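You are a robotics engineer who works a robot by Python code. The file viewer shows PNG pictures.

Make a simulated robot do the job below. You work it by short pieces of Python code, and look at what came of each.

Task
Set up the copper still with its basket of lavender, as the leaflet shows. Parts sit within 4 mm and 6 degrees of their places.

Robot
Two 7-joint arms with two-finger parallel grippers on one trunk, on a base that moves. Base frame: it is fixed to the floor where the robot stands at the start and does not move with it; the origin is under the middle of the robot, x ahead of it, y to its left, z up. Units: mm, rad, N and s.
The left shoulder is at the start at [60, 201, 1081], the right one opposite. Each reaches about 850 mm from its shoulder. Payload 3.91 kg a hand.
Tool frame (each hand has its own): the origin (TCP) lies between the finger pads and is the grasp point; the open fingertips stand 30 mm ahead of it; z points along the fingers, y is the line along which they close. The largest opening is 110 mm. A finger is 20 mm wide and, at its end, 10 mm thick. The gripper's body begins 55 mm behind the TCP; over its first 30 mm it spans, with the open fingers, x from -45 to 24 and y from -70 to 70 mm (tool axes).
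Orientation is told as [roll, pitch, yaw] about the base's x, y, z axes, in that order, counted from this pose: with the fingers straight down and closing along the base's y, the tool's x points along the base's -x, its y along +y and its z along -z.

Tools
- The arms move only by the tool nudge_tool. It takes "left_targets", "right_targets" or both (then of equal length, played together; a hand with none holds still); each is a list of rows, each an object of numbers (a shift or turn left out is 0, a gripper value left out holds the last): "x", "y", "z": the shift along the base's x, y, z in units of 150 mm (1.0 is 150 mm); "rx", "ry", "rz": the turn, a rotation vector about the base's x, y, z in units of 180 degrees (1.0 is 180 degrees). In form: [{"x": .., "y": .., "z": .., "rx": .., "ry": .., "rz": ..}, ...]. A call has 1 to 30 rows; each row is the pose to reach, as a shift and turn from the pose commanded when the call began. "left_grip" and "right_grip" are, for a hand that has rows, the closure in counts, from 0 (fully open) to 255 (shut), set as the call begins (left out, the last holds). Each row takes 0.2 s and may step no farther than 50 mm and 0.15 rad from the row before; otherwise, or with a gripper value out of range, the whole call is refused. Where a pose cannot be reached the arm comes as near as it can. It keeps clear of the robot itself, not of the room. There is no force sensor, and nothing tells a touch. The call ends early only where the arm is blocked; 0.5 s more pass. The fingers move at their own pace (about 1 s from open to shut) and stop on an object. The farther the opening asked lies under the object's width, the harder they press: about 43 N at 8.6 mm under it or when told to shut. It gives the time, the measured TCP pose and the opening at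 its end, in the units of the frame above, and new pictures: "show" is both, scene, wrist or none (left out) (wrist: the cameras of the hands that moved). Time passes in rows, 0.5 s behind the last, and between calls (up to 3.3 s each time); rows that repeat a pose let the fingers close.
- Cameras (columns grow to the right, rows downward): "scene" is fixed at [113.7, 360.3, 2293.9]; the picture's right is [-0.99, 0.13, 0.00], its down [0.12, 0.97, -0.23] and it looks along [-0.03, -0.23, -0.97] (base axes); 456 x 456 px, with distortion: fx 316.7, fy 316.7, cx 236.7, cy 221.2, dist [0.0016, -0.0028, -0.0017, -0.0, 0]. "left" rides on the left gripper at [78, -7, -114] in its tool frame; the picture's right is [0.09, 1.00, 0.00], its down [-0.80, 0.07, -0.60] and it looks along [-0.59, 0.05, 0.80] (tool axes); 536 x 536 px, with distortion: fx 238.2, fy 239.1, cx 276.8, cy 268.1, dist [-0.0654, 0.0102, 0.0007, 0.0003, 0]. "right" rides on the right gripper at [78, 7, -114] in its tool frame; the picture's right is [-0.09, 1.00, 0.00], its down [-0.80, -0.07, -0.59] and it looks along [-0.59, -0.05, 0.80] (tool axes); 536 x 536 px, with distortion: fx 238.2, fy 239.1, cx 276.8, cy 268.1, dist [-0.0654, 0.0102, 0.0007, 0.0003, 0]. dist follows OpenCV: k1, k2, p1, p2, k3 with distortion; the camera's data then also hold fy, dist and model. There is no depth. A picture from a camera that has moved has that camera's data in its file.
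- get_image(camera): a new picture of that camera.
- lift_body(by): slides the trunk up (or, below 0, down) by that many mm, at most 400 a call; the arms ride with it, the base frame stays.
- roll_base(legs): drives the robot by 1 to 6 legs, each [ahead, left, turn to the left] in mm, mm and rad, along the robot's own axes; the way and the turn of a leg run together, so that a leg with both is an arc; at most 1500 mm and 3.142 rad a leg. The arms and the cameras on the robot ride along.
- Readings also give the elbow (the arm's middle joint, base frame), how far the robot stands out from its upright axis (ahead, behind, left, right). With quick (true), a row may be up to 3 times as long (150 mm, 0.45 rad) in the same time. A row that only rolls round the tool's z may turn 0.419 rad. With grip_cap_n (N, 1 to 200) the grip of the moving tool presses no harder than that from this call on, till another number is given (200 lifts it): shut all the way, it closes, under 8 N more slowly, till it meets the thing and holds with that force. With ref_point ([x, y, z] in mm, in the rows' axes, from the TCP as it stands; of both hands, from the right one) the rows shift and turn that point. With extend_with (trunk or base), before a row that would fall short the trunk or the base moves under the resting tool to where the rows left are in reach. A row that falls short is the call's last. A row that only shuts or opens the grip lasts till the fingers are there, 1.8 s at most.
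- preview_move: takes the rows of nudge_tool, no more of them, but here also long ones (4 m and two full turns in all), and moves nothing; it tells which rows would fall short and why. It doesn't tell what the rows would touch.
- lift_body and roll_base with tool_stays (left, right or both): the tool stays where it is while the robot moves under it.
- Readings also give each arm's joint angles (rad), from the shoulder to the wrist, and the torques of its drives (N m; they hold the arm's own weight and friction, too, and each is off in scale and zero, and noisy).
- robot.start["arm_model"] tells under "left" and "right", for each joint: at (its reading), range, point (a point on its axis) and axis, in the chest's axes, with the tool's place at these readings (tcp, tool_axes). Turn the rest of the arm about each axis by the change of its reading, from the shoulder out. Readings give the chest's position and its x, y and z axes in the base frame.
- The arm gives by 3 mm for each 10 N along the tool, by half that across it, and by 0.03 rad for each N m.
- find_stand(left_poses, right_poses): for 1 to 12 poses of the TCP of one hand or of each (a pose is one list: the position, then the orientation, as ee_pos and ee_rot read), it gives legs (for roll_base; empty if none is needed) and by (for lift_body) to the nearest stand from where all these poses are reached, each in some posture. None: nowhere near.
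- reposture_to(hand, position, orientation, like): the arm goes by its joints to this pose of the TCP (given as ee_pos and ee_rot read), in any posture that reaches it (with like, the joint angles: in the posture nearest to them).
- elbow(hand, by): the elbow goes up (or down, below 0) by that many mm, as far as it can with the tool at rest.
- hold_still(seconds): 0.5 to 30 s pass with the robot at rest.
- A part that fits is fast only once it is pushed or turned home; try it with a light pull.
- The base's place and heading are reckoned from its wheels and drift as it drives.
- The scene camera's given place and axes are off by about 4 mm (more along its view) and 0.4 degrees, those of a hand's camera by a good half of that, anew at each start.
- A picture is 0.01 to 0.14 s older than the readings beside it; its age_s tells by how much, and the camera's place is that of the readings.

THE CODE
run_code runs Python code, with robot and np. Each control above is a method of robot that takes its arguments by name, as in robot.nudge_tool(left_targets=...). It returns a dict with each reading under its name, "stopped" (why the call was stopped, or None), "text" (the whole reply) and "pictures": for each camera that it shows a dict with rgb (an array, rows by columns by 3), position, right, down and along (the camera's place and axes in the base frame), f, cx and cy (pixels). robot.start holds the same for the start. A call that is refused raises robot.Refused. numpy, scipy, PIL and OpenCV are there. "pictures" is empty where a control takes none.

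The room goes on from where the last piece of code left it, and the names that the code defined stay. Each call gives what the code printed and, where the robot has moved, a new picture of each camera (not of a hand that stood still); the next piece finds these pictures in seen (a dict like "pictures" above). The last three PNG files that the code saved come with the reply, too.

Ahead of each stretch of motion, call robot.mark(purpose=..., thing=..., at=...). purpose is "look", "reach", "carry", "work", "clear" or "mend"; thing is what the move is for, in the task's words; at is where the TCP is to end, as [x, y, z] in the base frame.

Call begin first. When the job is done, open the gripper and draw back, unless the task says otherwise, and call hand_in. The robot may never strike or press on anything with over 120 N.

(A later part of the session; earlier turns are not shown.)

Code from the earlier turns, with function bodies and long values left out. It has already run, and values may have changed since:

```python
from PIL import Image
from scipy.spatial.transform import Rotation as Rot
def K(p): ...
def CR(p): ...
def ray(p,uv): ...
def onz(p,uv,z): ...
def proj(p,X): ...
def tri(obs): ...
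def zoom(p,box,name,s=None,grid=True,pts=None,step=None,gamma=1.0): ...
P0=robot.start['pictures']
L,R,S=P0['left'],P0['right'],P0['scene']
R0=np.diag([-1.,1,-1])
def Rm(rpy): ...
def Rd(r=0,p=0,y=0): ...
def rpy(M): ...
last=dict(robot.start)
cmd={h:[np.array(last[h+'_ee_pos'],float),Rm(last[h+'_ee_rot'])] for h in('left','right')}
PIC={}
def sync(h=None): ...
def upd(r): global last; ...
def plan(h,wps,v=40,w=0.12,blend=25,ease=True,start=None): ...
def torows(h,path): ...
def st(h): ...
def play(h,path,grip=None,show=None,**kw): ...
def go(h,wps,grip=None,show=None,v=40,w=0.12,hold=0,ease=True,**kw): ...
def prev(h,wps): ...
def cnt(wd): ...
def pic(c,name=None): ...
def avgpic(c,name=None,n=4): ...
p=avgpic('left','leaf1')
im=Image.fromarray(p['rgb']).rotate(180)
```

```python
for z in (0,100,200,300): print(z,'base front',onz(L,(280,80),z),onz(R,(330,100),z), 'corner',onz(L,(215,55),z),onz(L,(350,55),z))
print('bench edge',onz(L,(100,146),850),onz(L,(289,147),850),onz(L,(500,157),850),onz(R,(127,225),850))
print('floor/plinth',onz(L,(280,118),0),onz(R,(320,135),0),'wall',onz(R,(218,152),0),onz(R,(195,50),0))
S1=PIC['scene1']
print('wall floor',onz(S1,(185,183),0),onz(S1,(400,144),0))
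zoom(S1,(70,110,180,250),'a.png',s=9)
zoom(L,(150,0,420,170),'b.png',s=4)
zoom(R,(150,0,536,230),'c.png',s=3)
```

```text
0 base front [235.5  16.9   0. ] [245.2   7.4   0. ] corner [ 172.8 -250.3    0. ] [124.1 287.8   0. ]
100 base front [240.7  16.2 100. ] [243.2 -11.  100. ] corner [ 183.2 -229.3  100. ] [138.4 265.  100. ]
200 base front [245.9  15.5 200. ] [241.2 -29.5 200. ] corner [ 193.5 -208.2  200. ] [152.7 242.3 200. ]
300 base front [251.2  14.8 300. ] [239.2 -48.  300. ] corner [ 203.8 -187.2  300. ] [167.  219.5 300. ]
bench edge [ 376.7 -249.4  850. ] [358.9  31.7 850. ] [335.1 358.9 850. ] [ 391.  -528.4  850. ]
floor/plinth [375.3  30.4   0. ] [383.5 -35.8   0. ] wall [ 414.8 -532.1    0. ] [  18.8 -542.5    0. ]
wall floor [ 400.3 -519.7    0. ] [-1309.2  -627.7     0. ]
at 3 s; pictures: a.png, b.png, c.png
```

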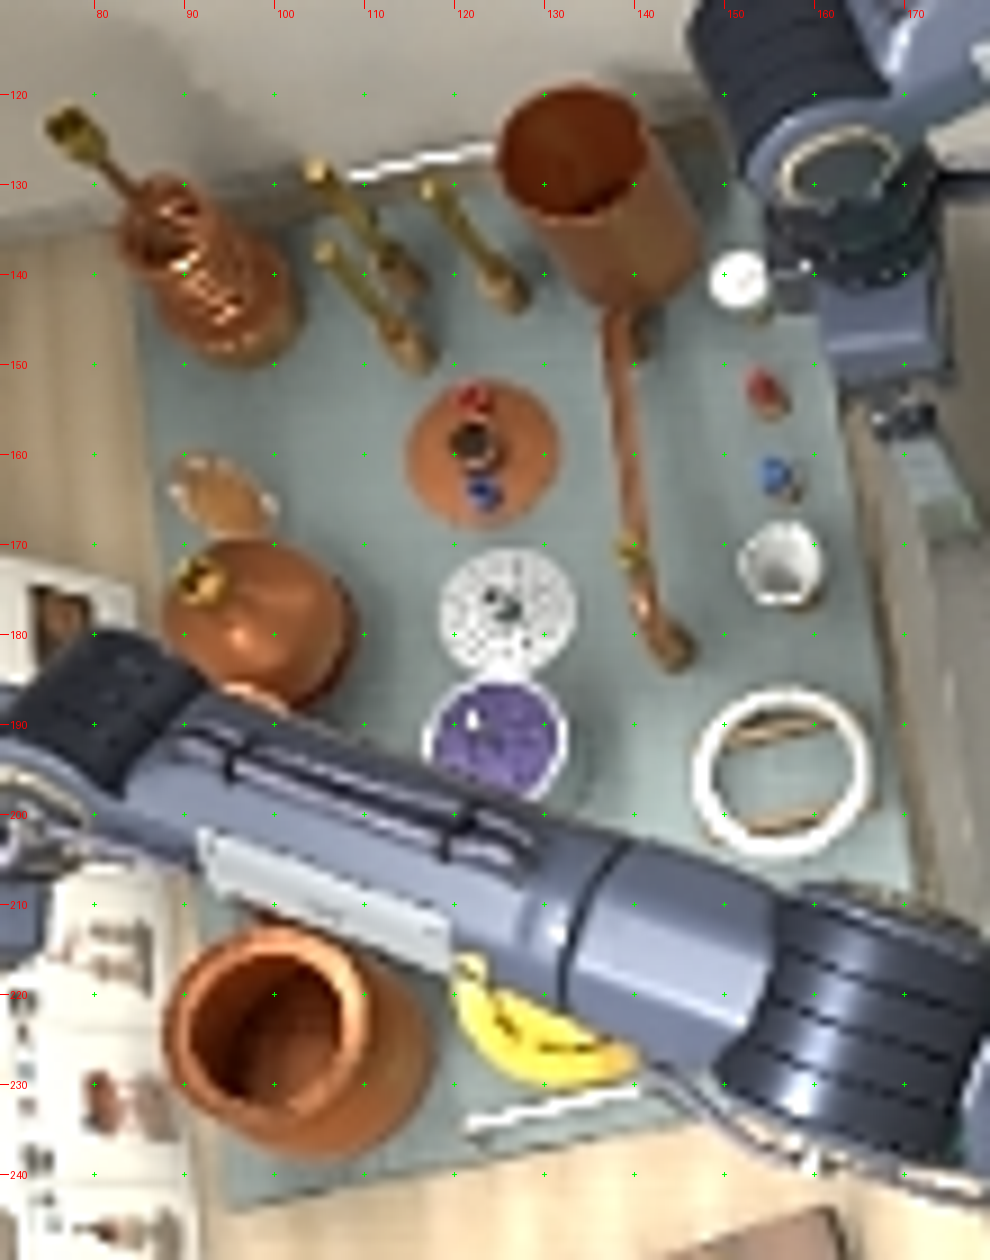

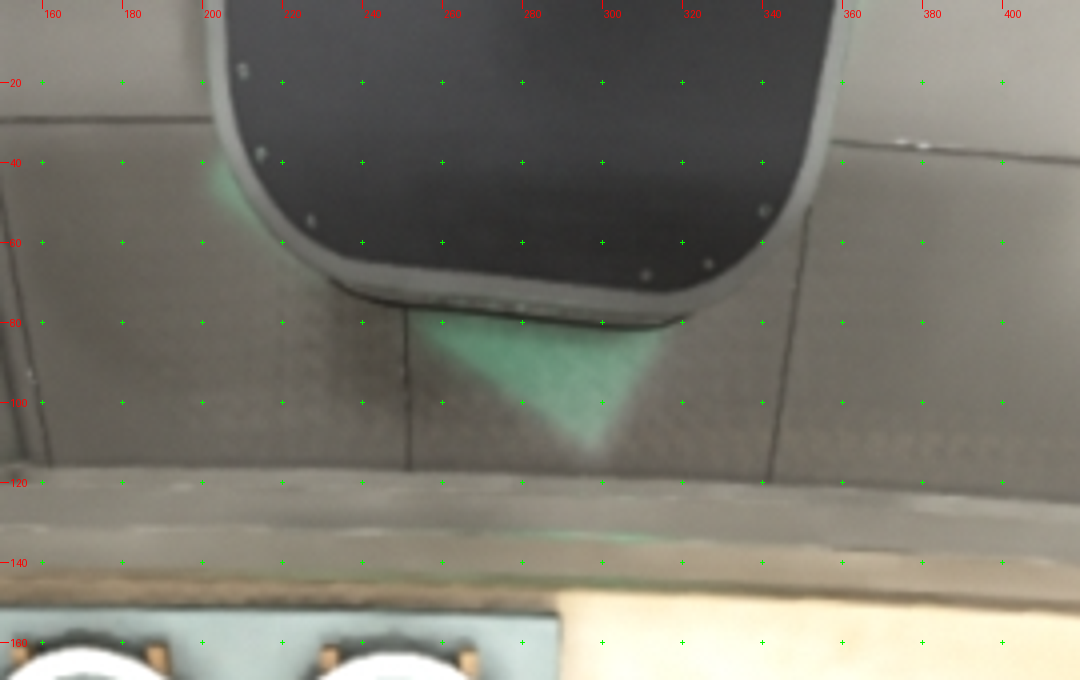

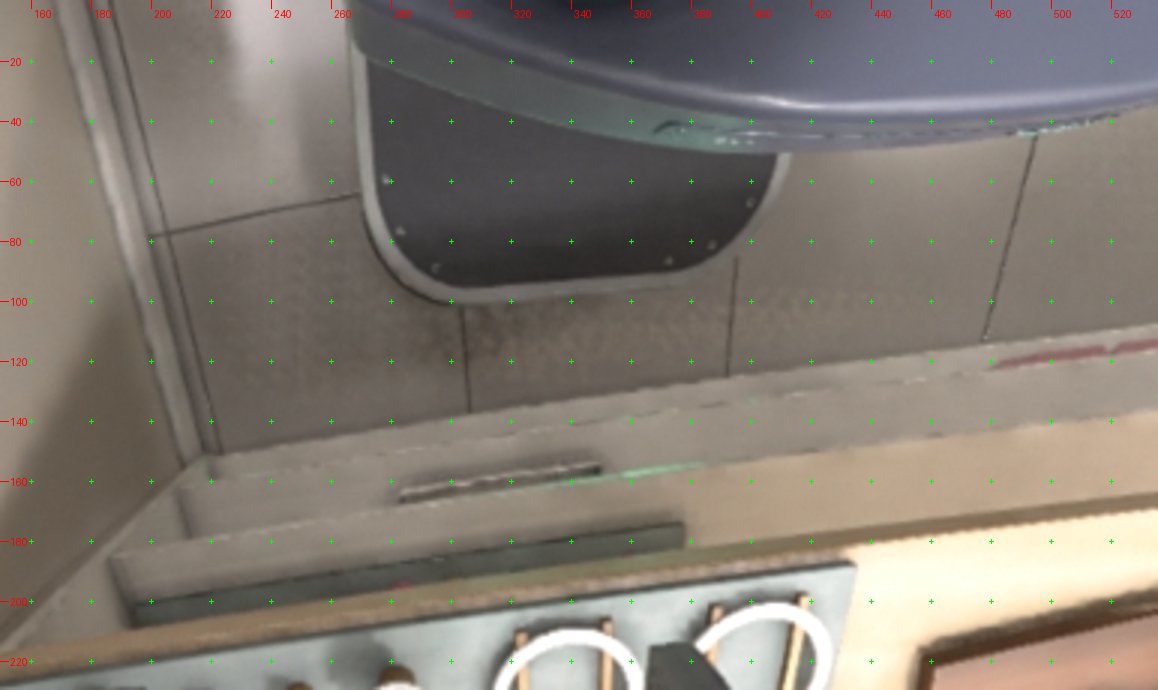

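```python
robot.mark(purpose='look',thing='leaflet, last row, above the pot',at=[745,-50,1135])
r=upd(robot.roll_base(legs=[[60,0,0]],tool_stays='left')); print(r['text'])
r=upd(robot.lift_body(by=55,tool_stays='left')); print(r['text'])
sync()
prev('left',[([765,-55,1075],Rd(0,-26,-4))])
```

```text
time: 5.3
left_ee_pos: [745.4, -50.9, 1136.2]
left_ee_rot: [-0.004, -0.84, -0.065]
left_grip_width: 109.8
left_joint angles: [-0.667, 0.901, -0.23, 1.047, -0.696, 0.681, 0.794]
left_joint torques: [-4.73, -15.35, 0.91, -7.65, -0.3, -0.55, -0.13]
left_elbow: [326.8, 119.2, 1335.1]
right_ee_pos: [358.1, -232.3, 1140.8]
right_ee_rot: [0.003, 0.002, -0.001]
right_grip_width: 109.9
right_joint angles: [-0.01, -0.18, 0.215, 1.983, -0.305, 1.422, 0.278]
right_joint torques: [-0.37, -2.27, 1.9, -6.58, -0.01, 0.07, 0.03]
right_elbow: [58.0, -316.1, 1389.6]
trunk travel left (down, up): [-525.0, 65.0]
robot x, y, heading: [60.2, 0.0, -0.003]
stands out: [718.0, 287.0, 298.0, 385.0]
chest position: [61.6, -0.5, 1080.7]
chest axes: [[1.0, 0.0, -0.0014], [0.0, 1.0, 0.0008], [0.0014, -0.0008, 1.0]]
time: 6.9
left_ee_pos: [745.5, -51.2, 1135.8]
left_ee_rot: [-0.002, -0.84, -0.065]
left_grip_width: 109.8
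left_joint angles: [-0.679, 0.955, -0.297, 1.143, -0.74, 0.545, 0.904]
left_joint torques: [-5.18, -16.69, 0.47, -7.23, -0.31, -0.46, -0.14]
left_elbow: [333.1, 105.3, 1378.1]
right_ee_pos: [357.0, -230.7, 1195.9]
right_ee_rot: [0.003, 0.002, -0.001]
right_grip_width: 109.9
right_joint angles: [-0.014, -0.182, 0.211, 1.983, -0.305, 1.422, 0.279]
right_joint torques: [-0.51, -3.19, 2.06, -6.52, 0.11, 0.22, -0.01]
right_elbow: [58.6, -315.4, 1448.1]
trunk travel left (down, up): [-580.0, 10.0]
robot x, y, heading: [60.1, 0.0, -0.003]
stands out: [718.0, 287.0, 298.0, 385.0]
chest position: [61.4, 0.5, 1135.1]
chest axes: [[1.0, -0.0001, -0.0016], [0.0001, 1.0, 0.0009], [0.0016, -0.0009, 1.0]]
every row is in reach
at 7 s; pictures: scene, right
```

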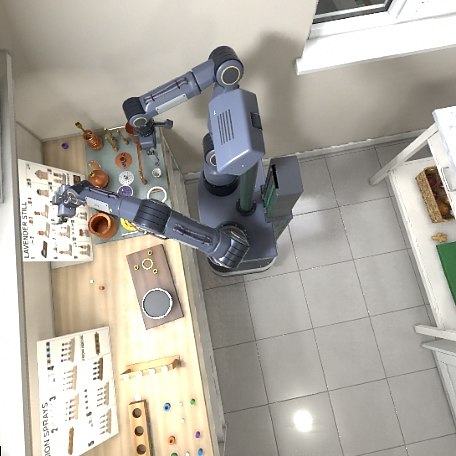

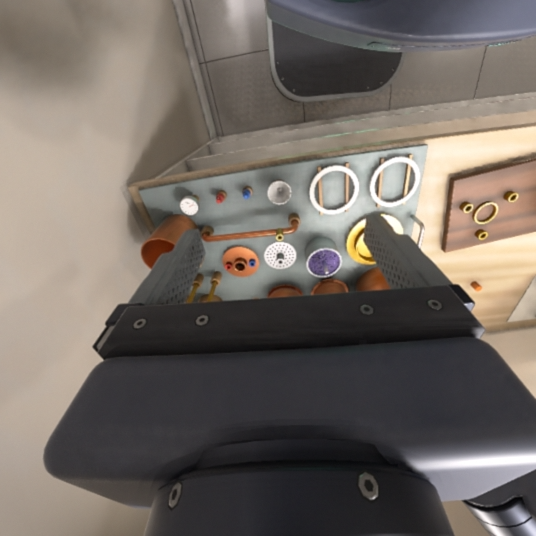

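```python
PIC['r1']=avgpic('right')
robot.mark(purpose='look',thing='leaflet, last row, above the pot',at=[770,-55,1070])
r=go('left',[([770,-55,1070],Rd(0,-26,-4))])
p=avgpic('left','leaf2')
im=Image.fromarray(p['rgb']).rotate(180)
im.crop((0,220,536,536)).resize((1608,948),Image.LANCZOS).save('a.png')
```

```text
left pos [ 770.4  -53.4 1071.3] rpy° [  0.  -25.8  -3.8] w 109.8 err [0.4 1.6 1.3] | q [-0.47, 1.25, -0.03, 0.57, -0.5, 1.08, 0.5] elbow [404.4, 104.0, 1287.4] chest [61.7, 0.6, 1135.1] stopped None t 8.4
at 8 s; pictures: scene, left, a.png
```

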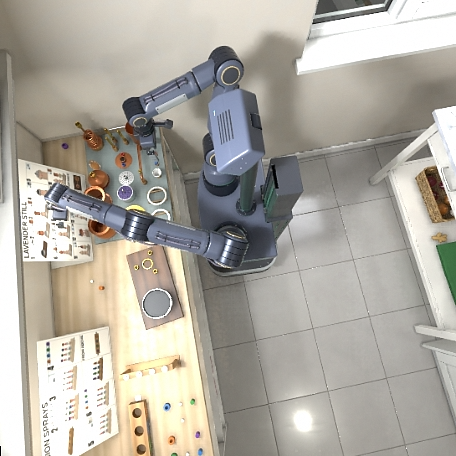

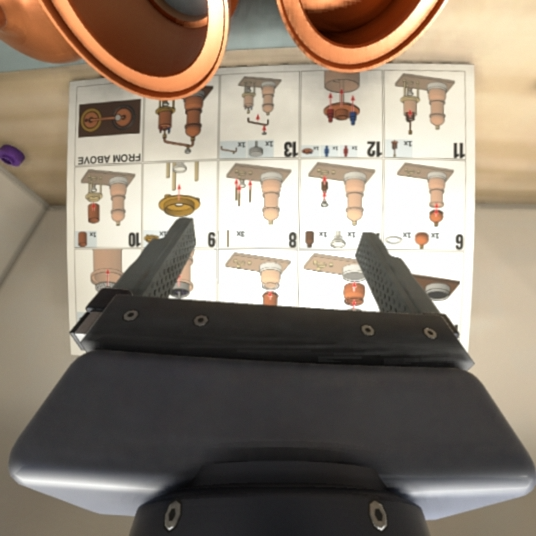

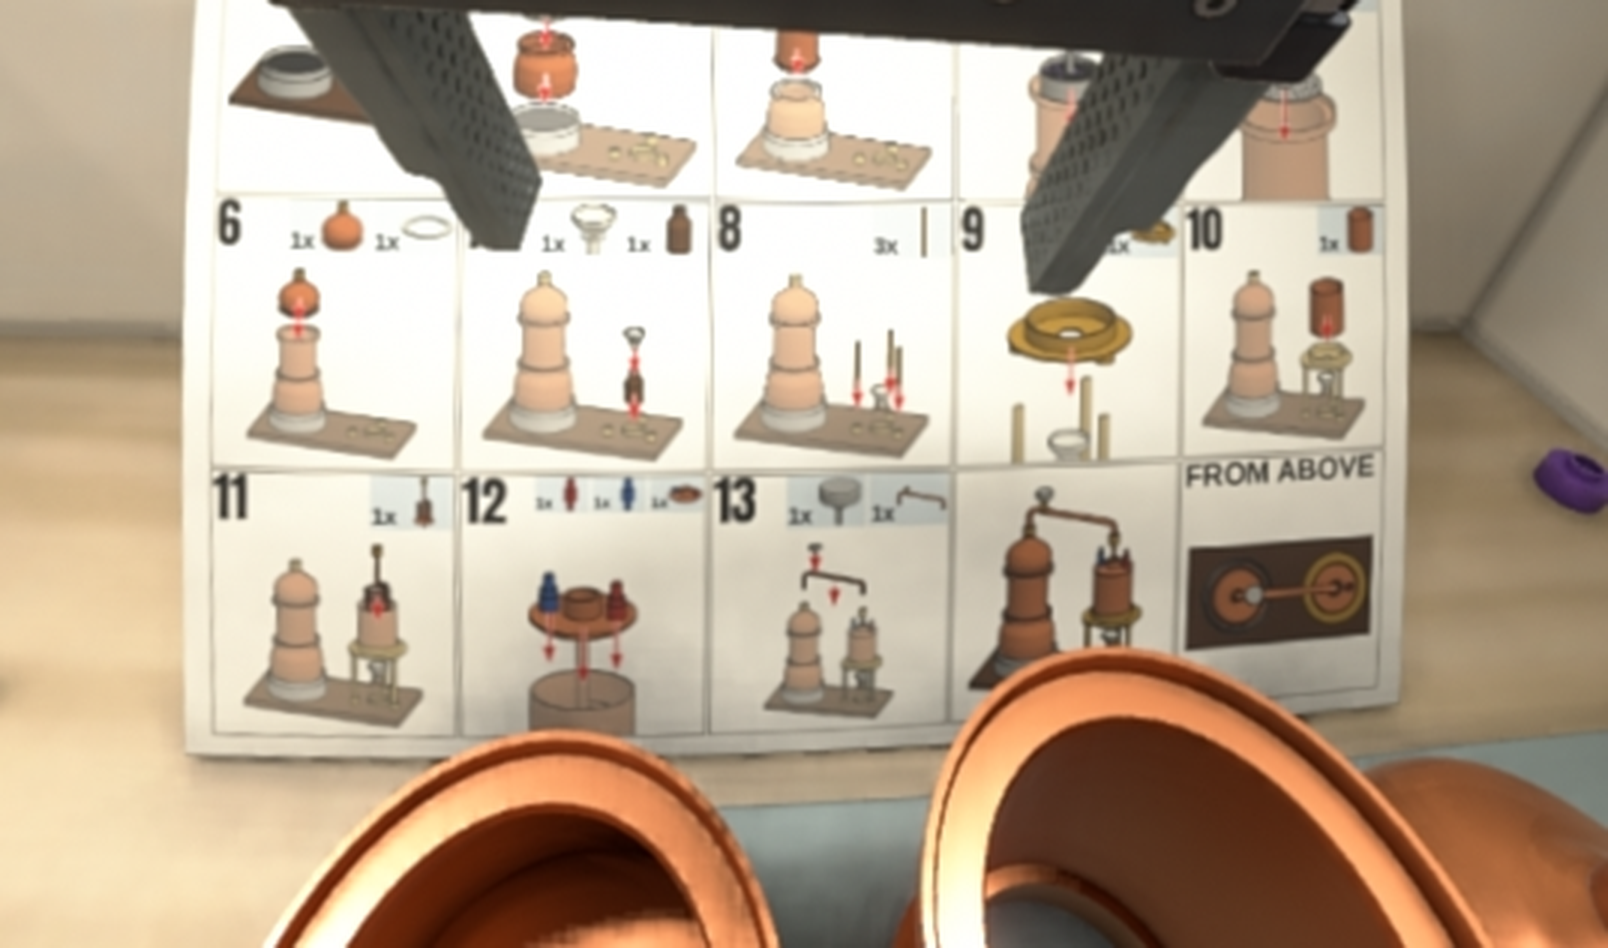

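```python
im.crop((150,372,320,470)).resize((1700,980),Image.LANCZOS).save('a.png')
im.crop((312,368,470,462)).resize((1580,940),Image.LANCZOS).save('b.png')
im.crop((230,282,470,378)).resize((1680,672),Image.LANCZOS).save('c.png')
```

```text
at 8 s; pictures: a.png, b.png, c.png
```

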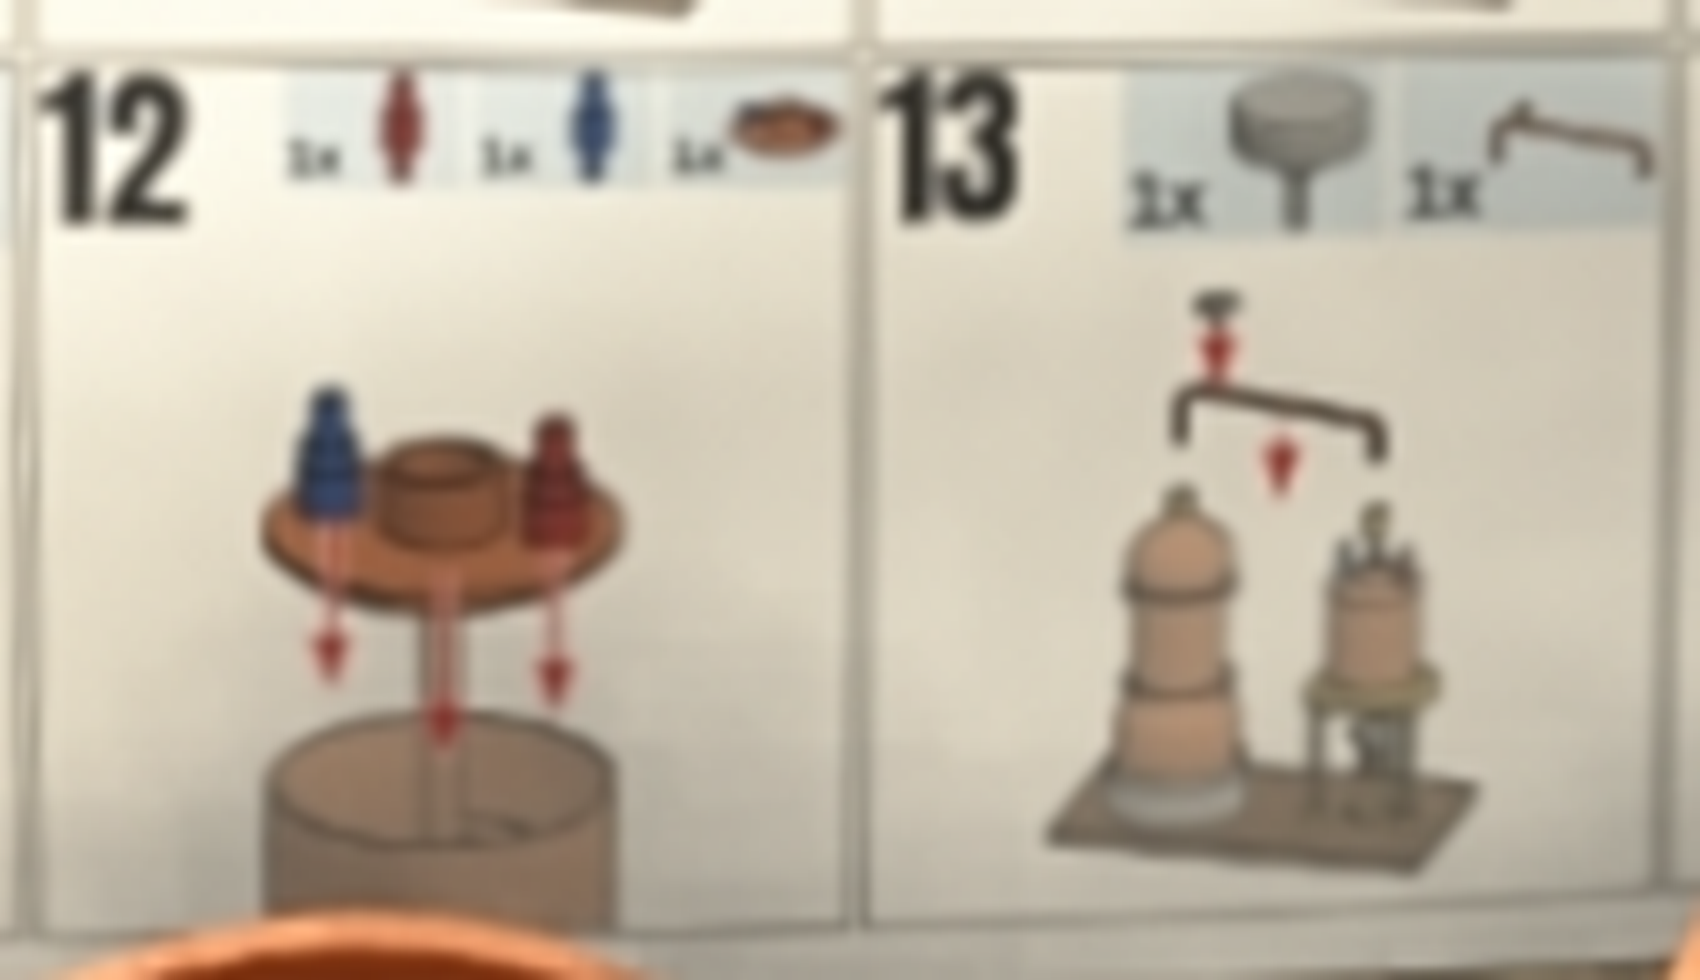

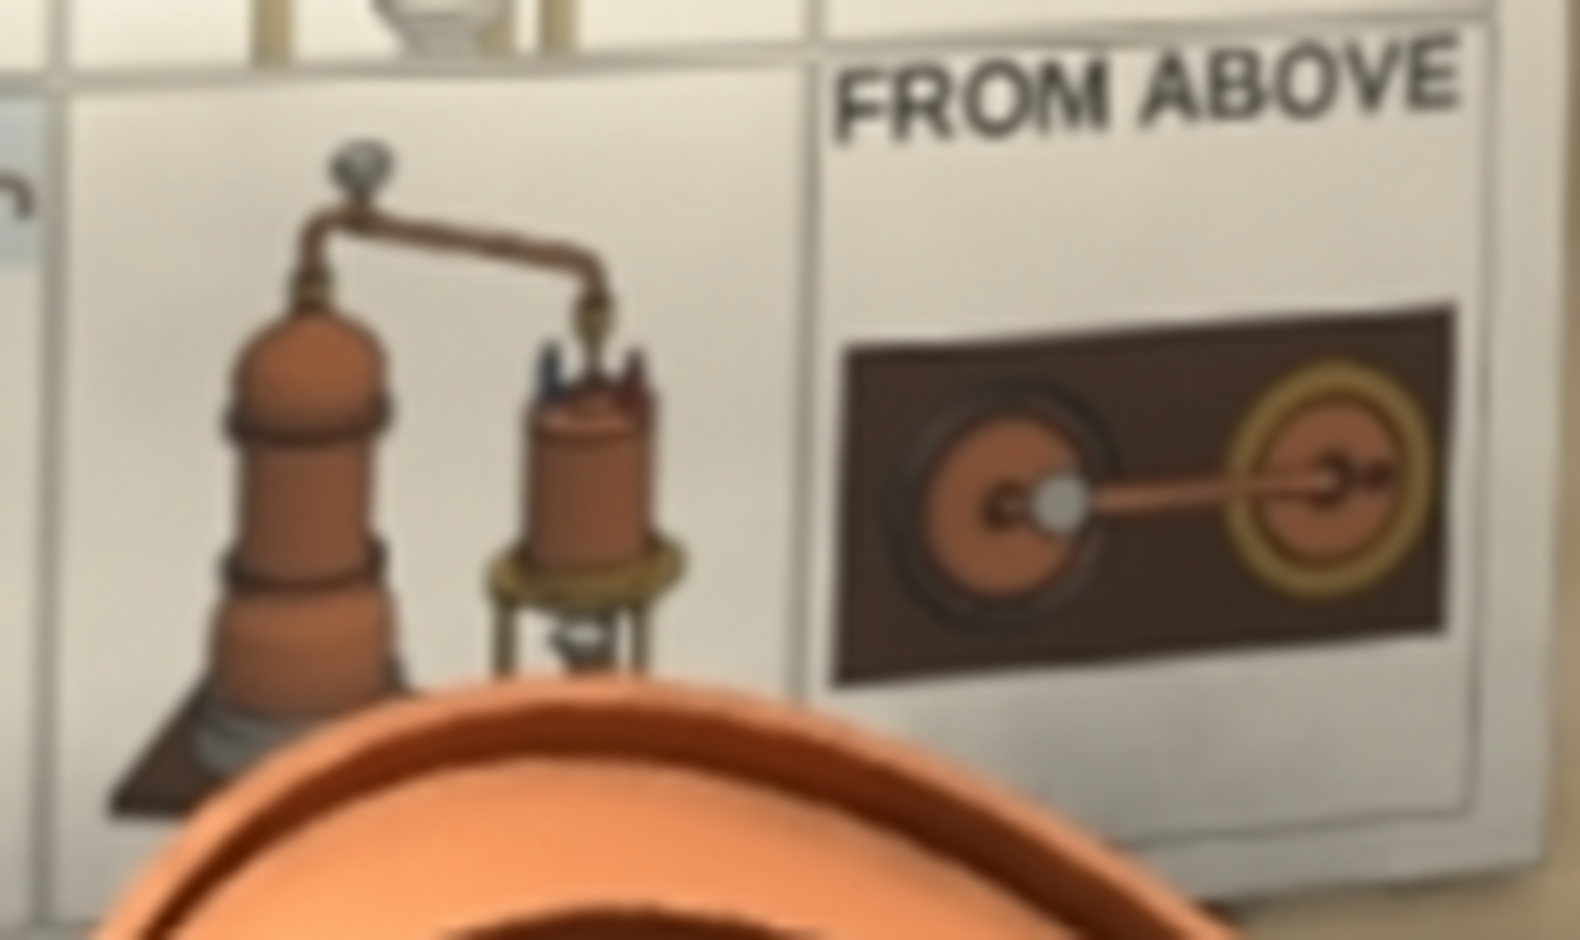

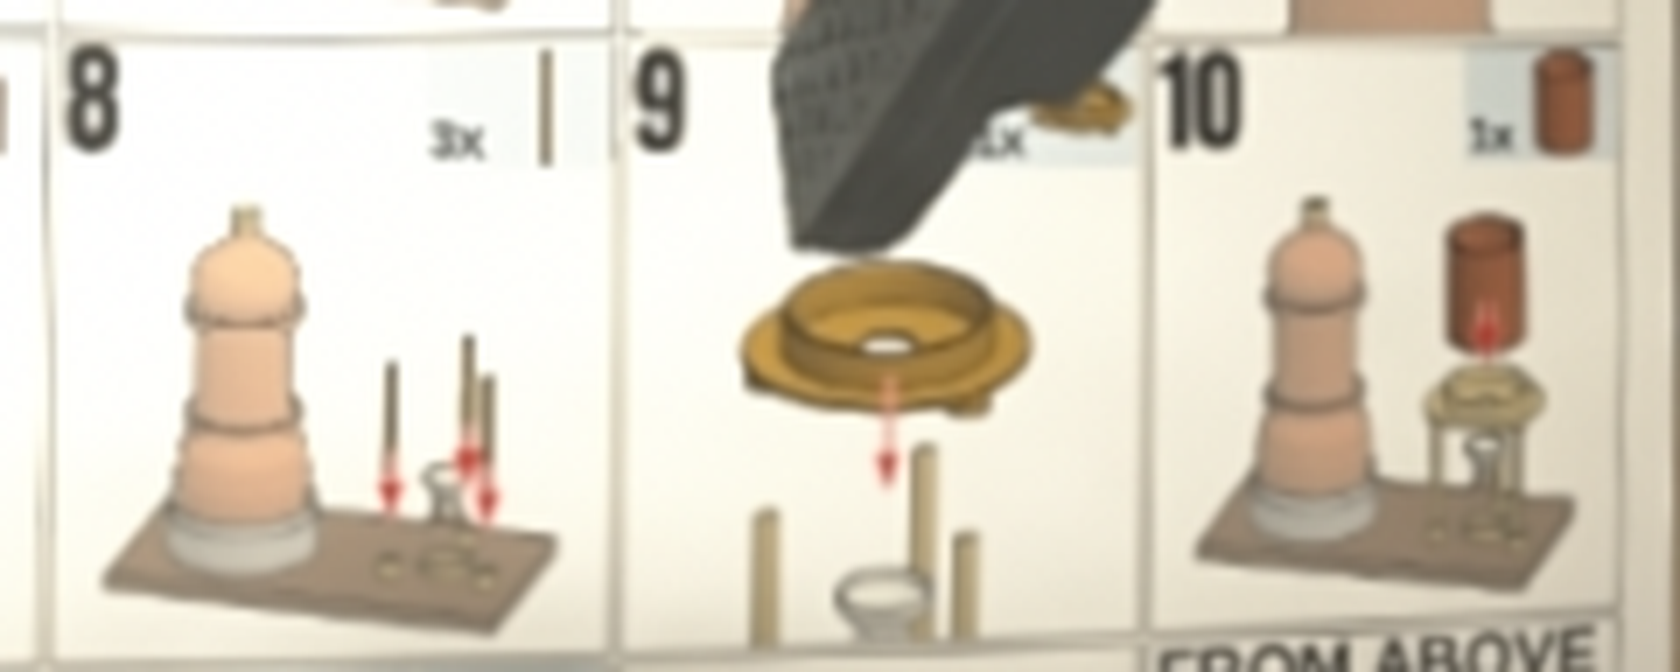

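```python
np.set_printoptions(precision=2,suppress=True,linewidth=160)
def camtool(r,h):
    p=r['pictures'][h]; M=Rm(r[h+'_ee_rot'])
    return M.T@(p['position']-np.array(r[h+'_ee_pos'])), np.round(CR(p)@M,4).tolist()
print(camtool(robot.start,'left'));print(camtool(robot.start,'right'))
for i in range(3):
    r=robot.get_image(camera='left'); print(r.keys()); print(r['text'][:300]); print(r['pictures']['left']['position'])
print(last['left_ee_pos'],last['left_ee_rot'])
r=dict(last); r['pictures']={'left':PIC['leaf2']}; print(camtool(r,'left'))
print(PIC['leaf2']['position'],PIC['leaf1']['position'],PIC['r1']['position'])
zoom(PIC['r1'],(130,140,330,310),'a.png',s=7)
zoom(PIC['r1'],(300,130,536,310),'b.png',s=6)
zoom(PIC['leaf2'],(0,0,536,120),'c.png',s=3)
```

```text
(array([  77.12,   -7.48, -113.85]), [[0.0897, 0.996, -0.0008], [-0.8003, 0.0716, -0.5954], [-0.5929, 0.0541, 0.8035]])
(array([  78.14,    7.34, -115.54]), [[-0.0858, 0.9963, 0.0019], [-0.8016, -0.0679, -0.594], [-0.5917, -0.0525, 0.8045]])
dict_keys(['stopped', 'text', 'taken', 'pictures'])
taken
[ 652.   -51.2 1141.6]
dict_keys(['stopped', 'text', 'taken', 'pictures'])
taken
[ 652.   -51.2 1141.6]
dict_keys(['stopped', 'text', 'taken', 'pictures'])
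taken
[ 652.   -51.2 1141.6]
[770.4, -53.4, 1071.3] [0.0, -0.45, -0.067]
(array([  75.93,   -5.73, -114.75]), [[0.0892, 0.996, -0.0007], [-0.7999, 0.0712, -0.5959], [-0.5935, 0.0537, 0.803]])
[ 652.   -51.2 1141.6] [ 608.9  -46.6 1155.6] [ 279.7 -225.  1312.1]
at 8 s; pictures: a.png, b.png, c.png
```

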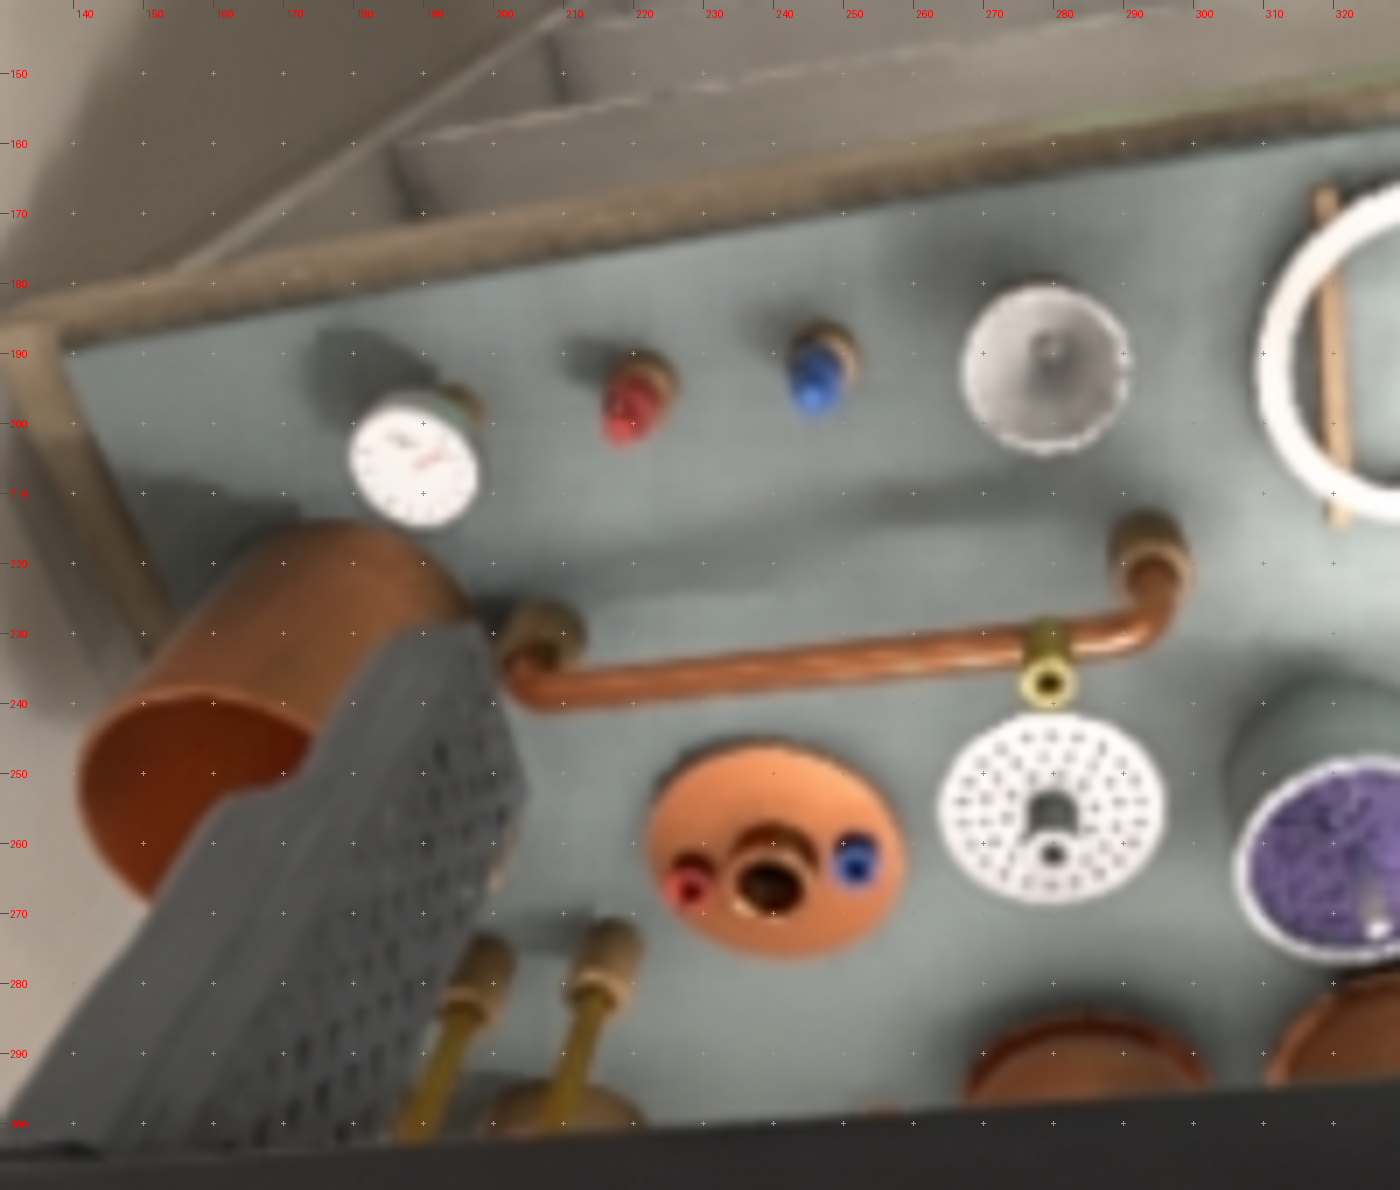

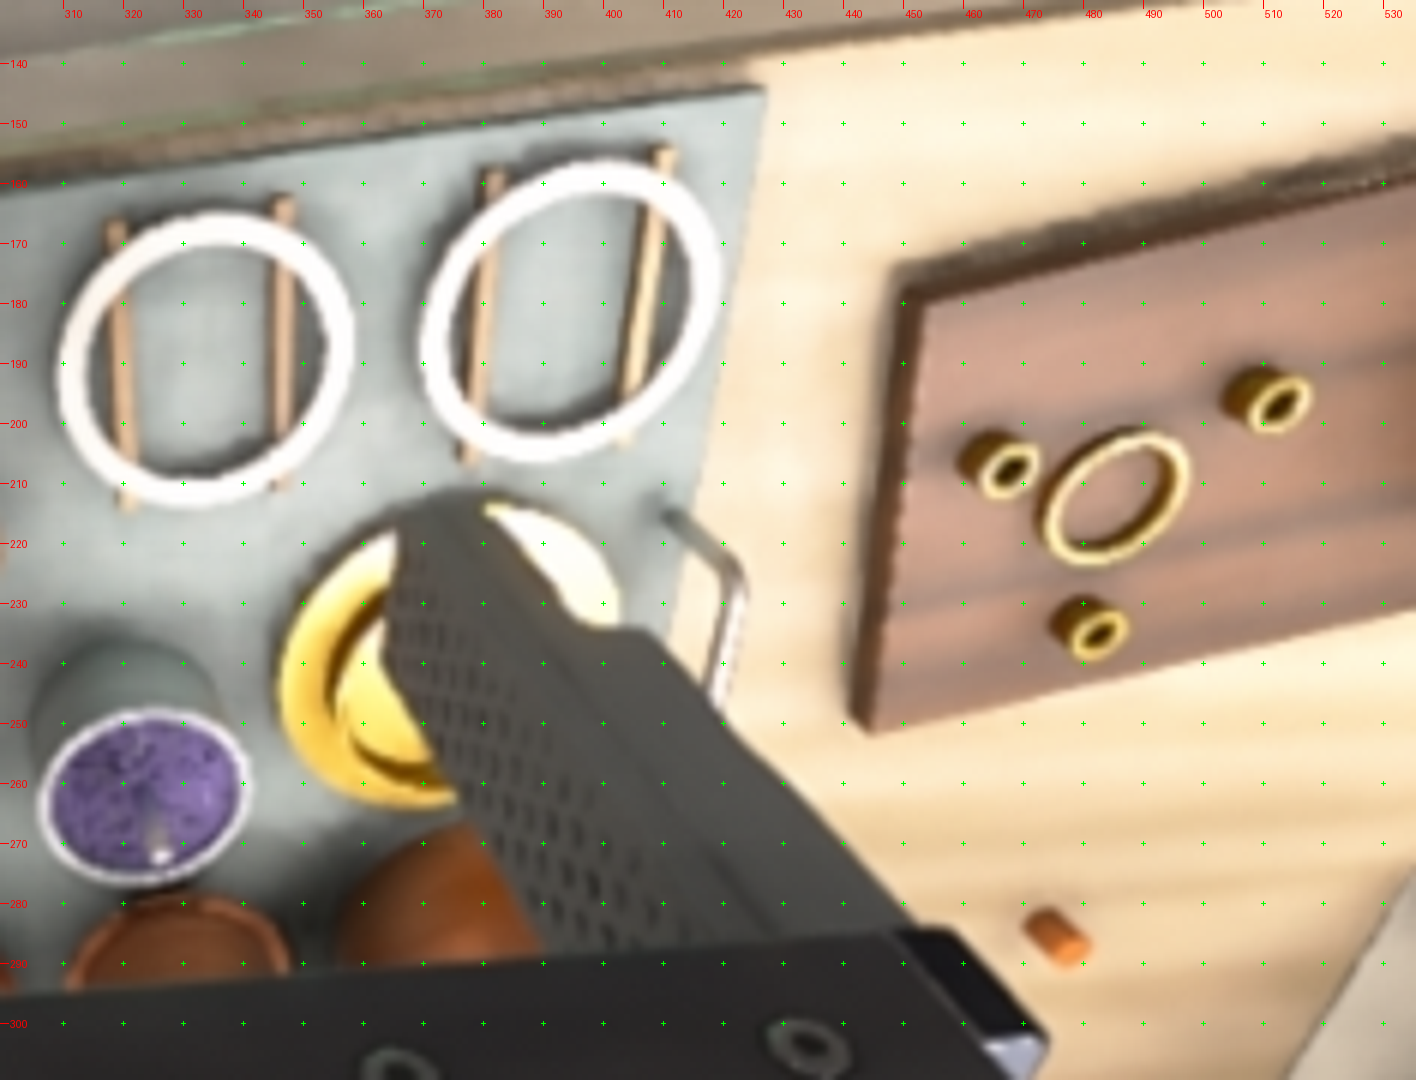

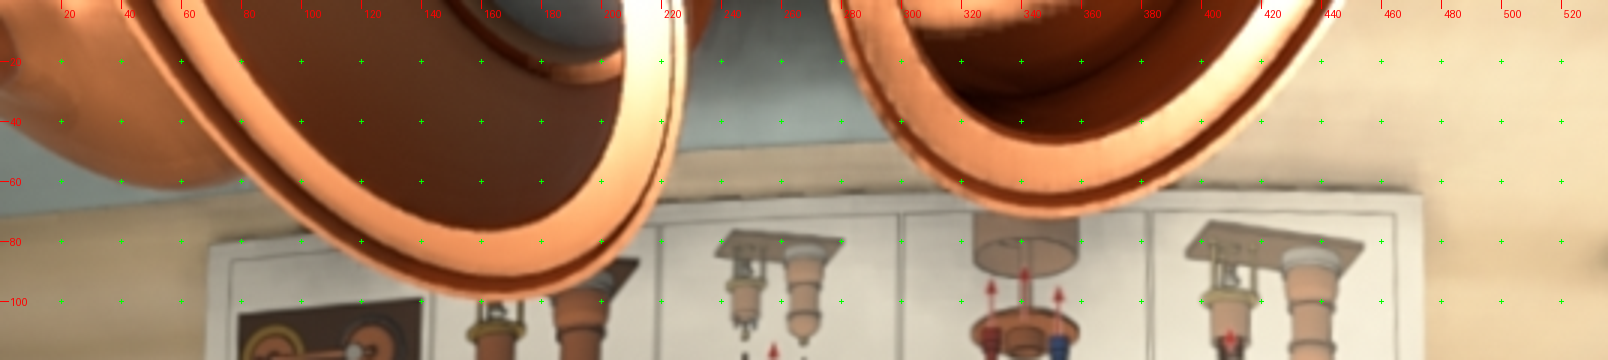

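```python
from scipy.ndimage import map_coordinates, gaussian_filter
from scipy.optimize import least_squares
PIC['l0']=P0['left'];PIC['r0']=P0['right'];PIC['s0']=P0['scene']
def circ(c,n=72,a0=0,a1=360):
    a=np.radians(np.linspace(a0,a1,n,endpoint=(a1-a0)<360))
    return np.c_[c[0]+c[3]*np.cos(a),c[1]+c[3]*np.sin(a),np.full(n,c[2])]
def show(p,cs,name,box=None,s=None,margin=15,n=72,gamma=1.0,extra=None):
    if isinstance(p,str): p=cam(p)
    pts=[proj(p,circ(c,n)) for c in cs]
    if extra is not None: pts.append(proj(p,extra).reshape(-1,2))
    pts=np.vstack(pts)
    if box is None:
        H=p['rgb'].shape[0]
        box=(max(0,int(pts[:,0].min()-margin)),max(0,int(pts[:,1].min()-margin)),min(H,int(pts[:,0].max()+margin)),min(H,int(pts[:,1].max()+margin)))
    zoom(p,box,name,s=s,pts=pts,gamma=gamma)
CAL={'left':np.zeros(6),'right':np.zeros(6),'scene':np.zeros(6)}
DP={}
def which(p):
    return 'scene' if p['f']>300 else p.get('hand')
for k in ('l0','leaf1','leaf2'): PIC[k]['hand']='left'
for k in ('r0','r1'): PIC[k]['hand']='right'
def cam(name,cal=None,dp=None):
    p=dict(PIC[name]); c=(cal or CAL)[which(p)]
    d=(dp if dp is not None else DP).get(name,np.zeros(6))
    M=CR(p).T
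    p['position']=p['position']+M@c[:3]+d[:3]
    M=Rot.from_rotvec(d[3:]).as_matrix()@M@Rot.from_rotvec(c[3:]).as_matrix()
    p['right'],p['down'],p['along']=M[:,0],M[:,1],M[:,2]
    return p
def cres(p,uv,c):
    X=onz(p,uv,c[2]).reshape(-1,3); v=X[:,:2]-c[:2]; v/=np.linalg.norm(v,axis=1)[:,None]
    Y=np.c_[c[:2]+v*c[3],np.full(len(v),c[2])]
    a=proj(p,Y).reshape(-1,2); t=proj(p,Y+np.c_[-v[:,1],v[:,0],0*v[:,0]]*0.1).reshape(-1,2)-a
    t/=np.linalg.norm(t,axis=1)[:,None]
    e=np.array(uv).reshape(-1,2)-a
    return e[:,0]*t[:,1]-e[:,1]*t[:,0]
def fitc(obs,c0,fix=()):
    c0=np.array(c0,float); fr=[i for i in range(4) if i not in fix]
    ps=[(cam(n) if isinstance(n,str) else n,np.array(uv,float)) for n,uv in obs]
    def f(x):
        c=c0.copy();c[fr]=x
        return np.concatenate([cres(p,uv,c) for p,uv in ps])
    s=least_squares(f,c0[fr],loss='soft_l1',f_scale=0.5); c=c0.copy();c[fr]=s.x
    return c,round(float(np.sqrt(np.mean(s.fun**2))),2)
potS=np.array([(497+0,0)])
o_l=np.array([(829,0),(850,65),(900,145),(980,203),(1050,218),(1130,201),(1230,135),(1310,45)])/3-.5
o_s=np.array([(165,1030),(265,928),(368,1025),(270,1122),(195,1100),(340,960)])/9+[70,110]-.5
print(fitc([('leaf2',o_l),('scene1',o_s)],[670,-15,960,48]))
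o_l=np.array([(120,15),(200,130),(320,242),(420,289),(500,299),(600,268),(668,180),(688,40)])/3-.5
o_s=np.array([(497,585),(565,516),(634,582),(566,648)])/6+[0,100]-.5
print(fitc([('leaf2',o_l),('s0',o_s)],[680,-140,990,48]))
```

```text
(array([675.43, -13.01, 956.88,  47.66]), 1.14)
(array([ 688.11, -136.71,  962.61,   53.32]), 0.81)
at 8 s; pictures: none, as the robot has not moved
```

```python
CT={'left':np.array([78,-7,-114.]),'right':np.array([78,7,-114.])}
LOG=[]
CRT={}
for h in('left','right'):
    s=1 if h=='left' else -1
    a=np.array([[.0895*s,.996,0],[-.801,.072*s,-.5945],[-.592,.0533*s,.804]]);u,_,vt=np.linalg.svd(a);CRT[h]=u@vt
def camtcp(p,h):
    M=CR(p).T@CRT[h]
    return p['position']-M@CT[h],M
def snap(h,name,n=3):
    p=avgpic(h,name,n); p['hand']=h
    p['ee']=np.array(last[h+'_ee_pos']);p['eeR']=Rm(last[h+'_ee_rot']);p['w']=last[h+'_grip_width'];p['cmd']=[cmd[h][0].copy(),cmd[h][1].copy()];p['q']=last[h+'_joint angles']
    t,M=camtcp(p,h)
    print(name,'camTCP-cmd',t-cmd[h][0],'ee-cmd',p['ee']-cmd[h][0],'rot cam-cmd(mrad)',1000*Rot.from_matrix(M@cmd[h][1].T).as_rotvec(),'ee',1000*Rot.from_matrix(p['eeR']@cmd[h][1].T).as_rotvec())
    return p
snap('left','leaf2b',1)
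prev('left',[([675,-13,1045],Rd(0,0,-45)),([675,-13,965],None)])
```

```text
leaf2b camTCP-cmd [2.15 2.82 3.09] ee-cmd [0.4 1.6 1.3] rot cam-cmd(mrad) [1.05 1.96 2.83] ee [0.26 3.78 2.81]
every row is in reach
at 8 s; pictures: scene
```

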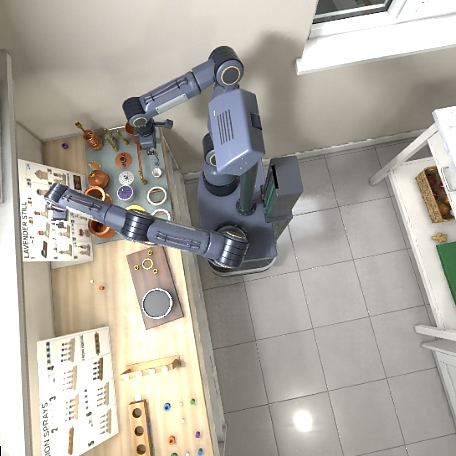

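```python
robot.mark(purpose='reach',thing='copper pot',at=[675,-13,970])
r=go('left',[([675,-13,1045],Rd(0,0,-45))])
p=snap('left','pot1')
zoom(p,(0,0,536,320),'a.png',s=3)
```

```text
left pos [ 673.6  -11.  1048. ] rpy° [ -0.34   0.   -44.98] w 109.8 err [-1.4  2.   3. ] | q [-0.35, 1.14, 0.15, 0.77, -0.45, 1.4, -0.24] elbow [404.7, 149.2, 1307.4] chest [61.8, 0.7, 1135.1] stopped None t 10.7
pot1 camTCP-cmd [-0.64  3.04  3.31] ee-cmd [-1.4  2.   3. ] rot cam-cmd(mrad) [-4.98  4.03  0.26] ee [-4.24  4.24  0.4 ]
at 11 s; pictures: scene, left, a.png
```

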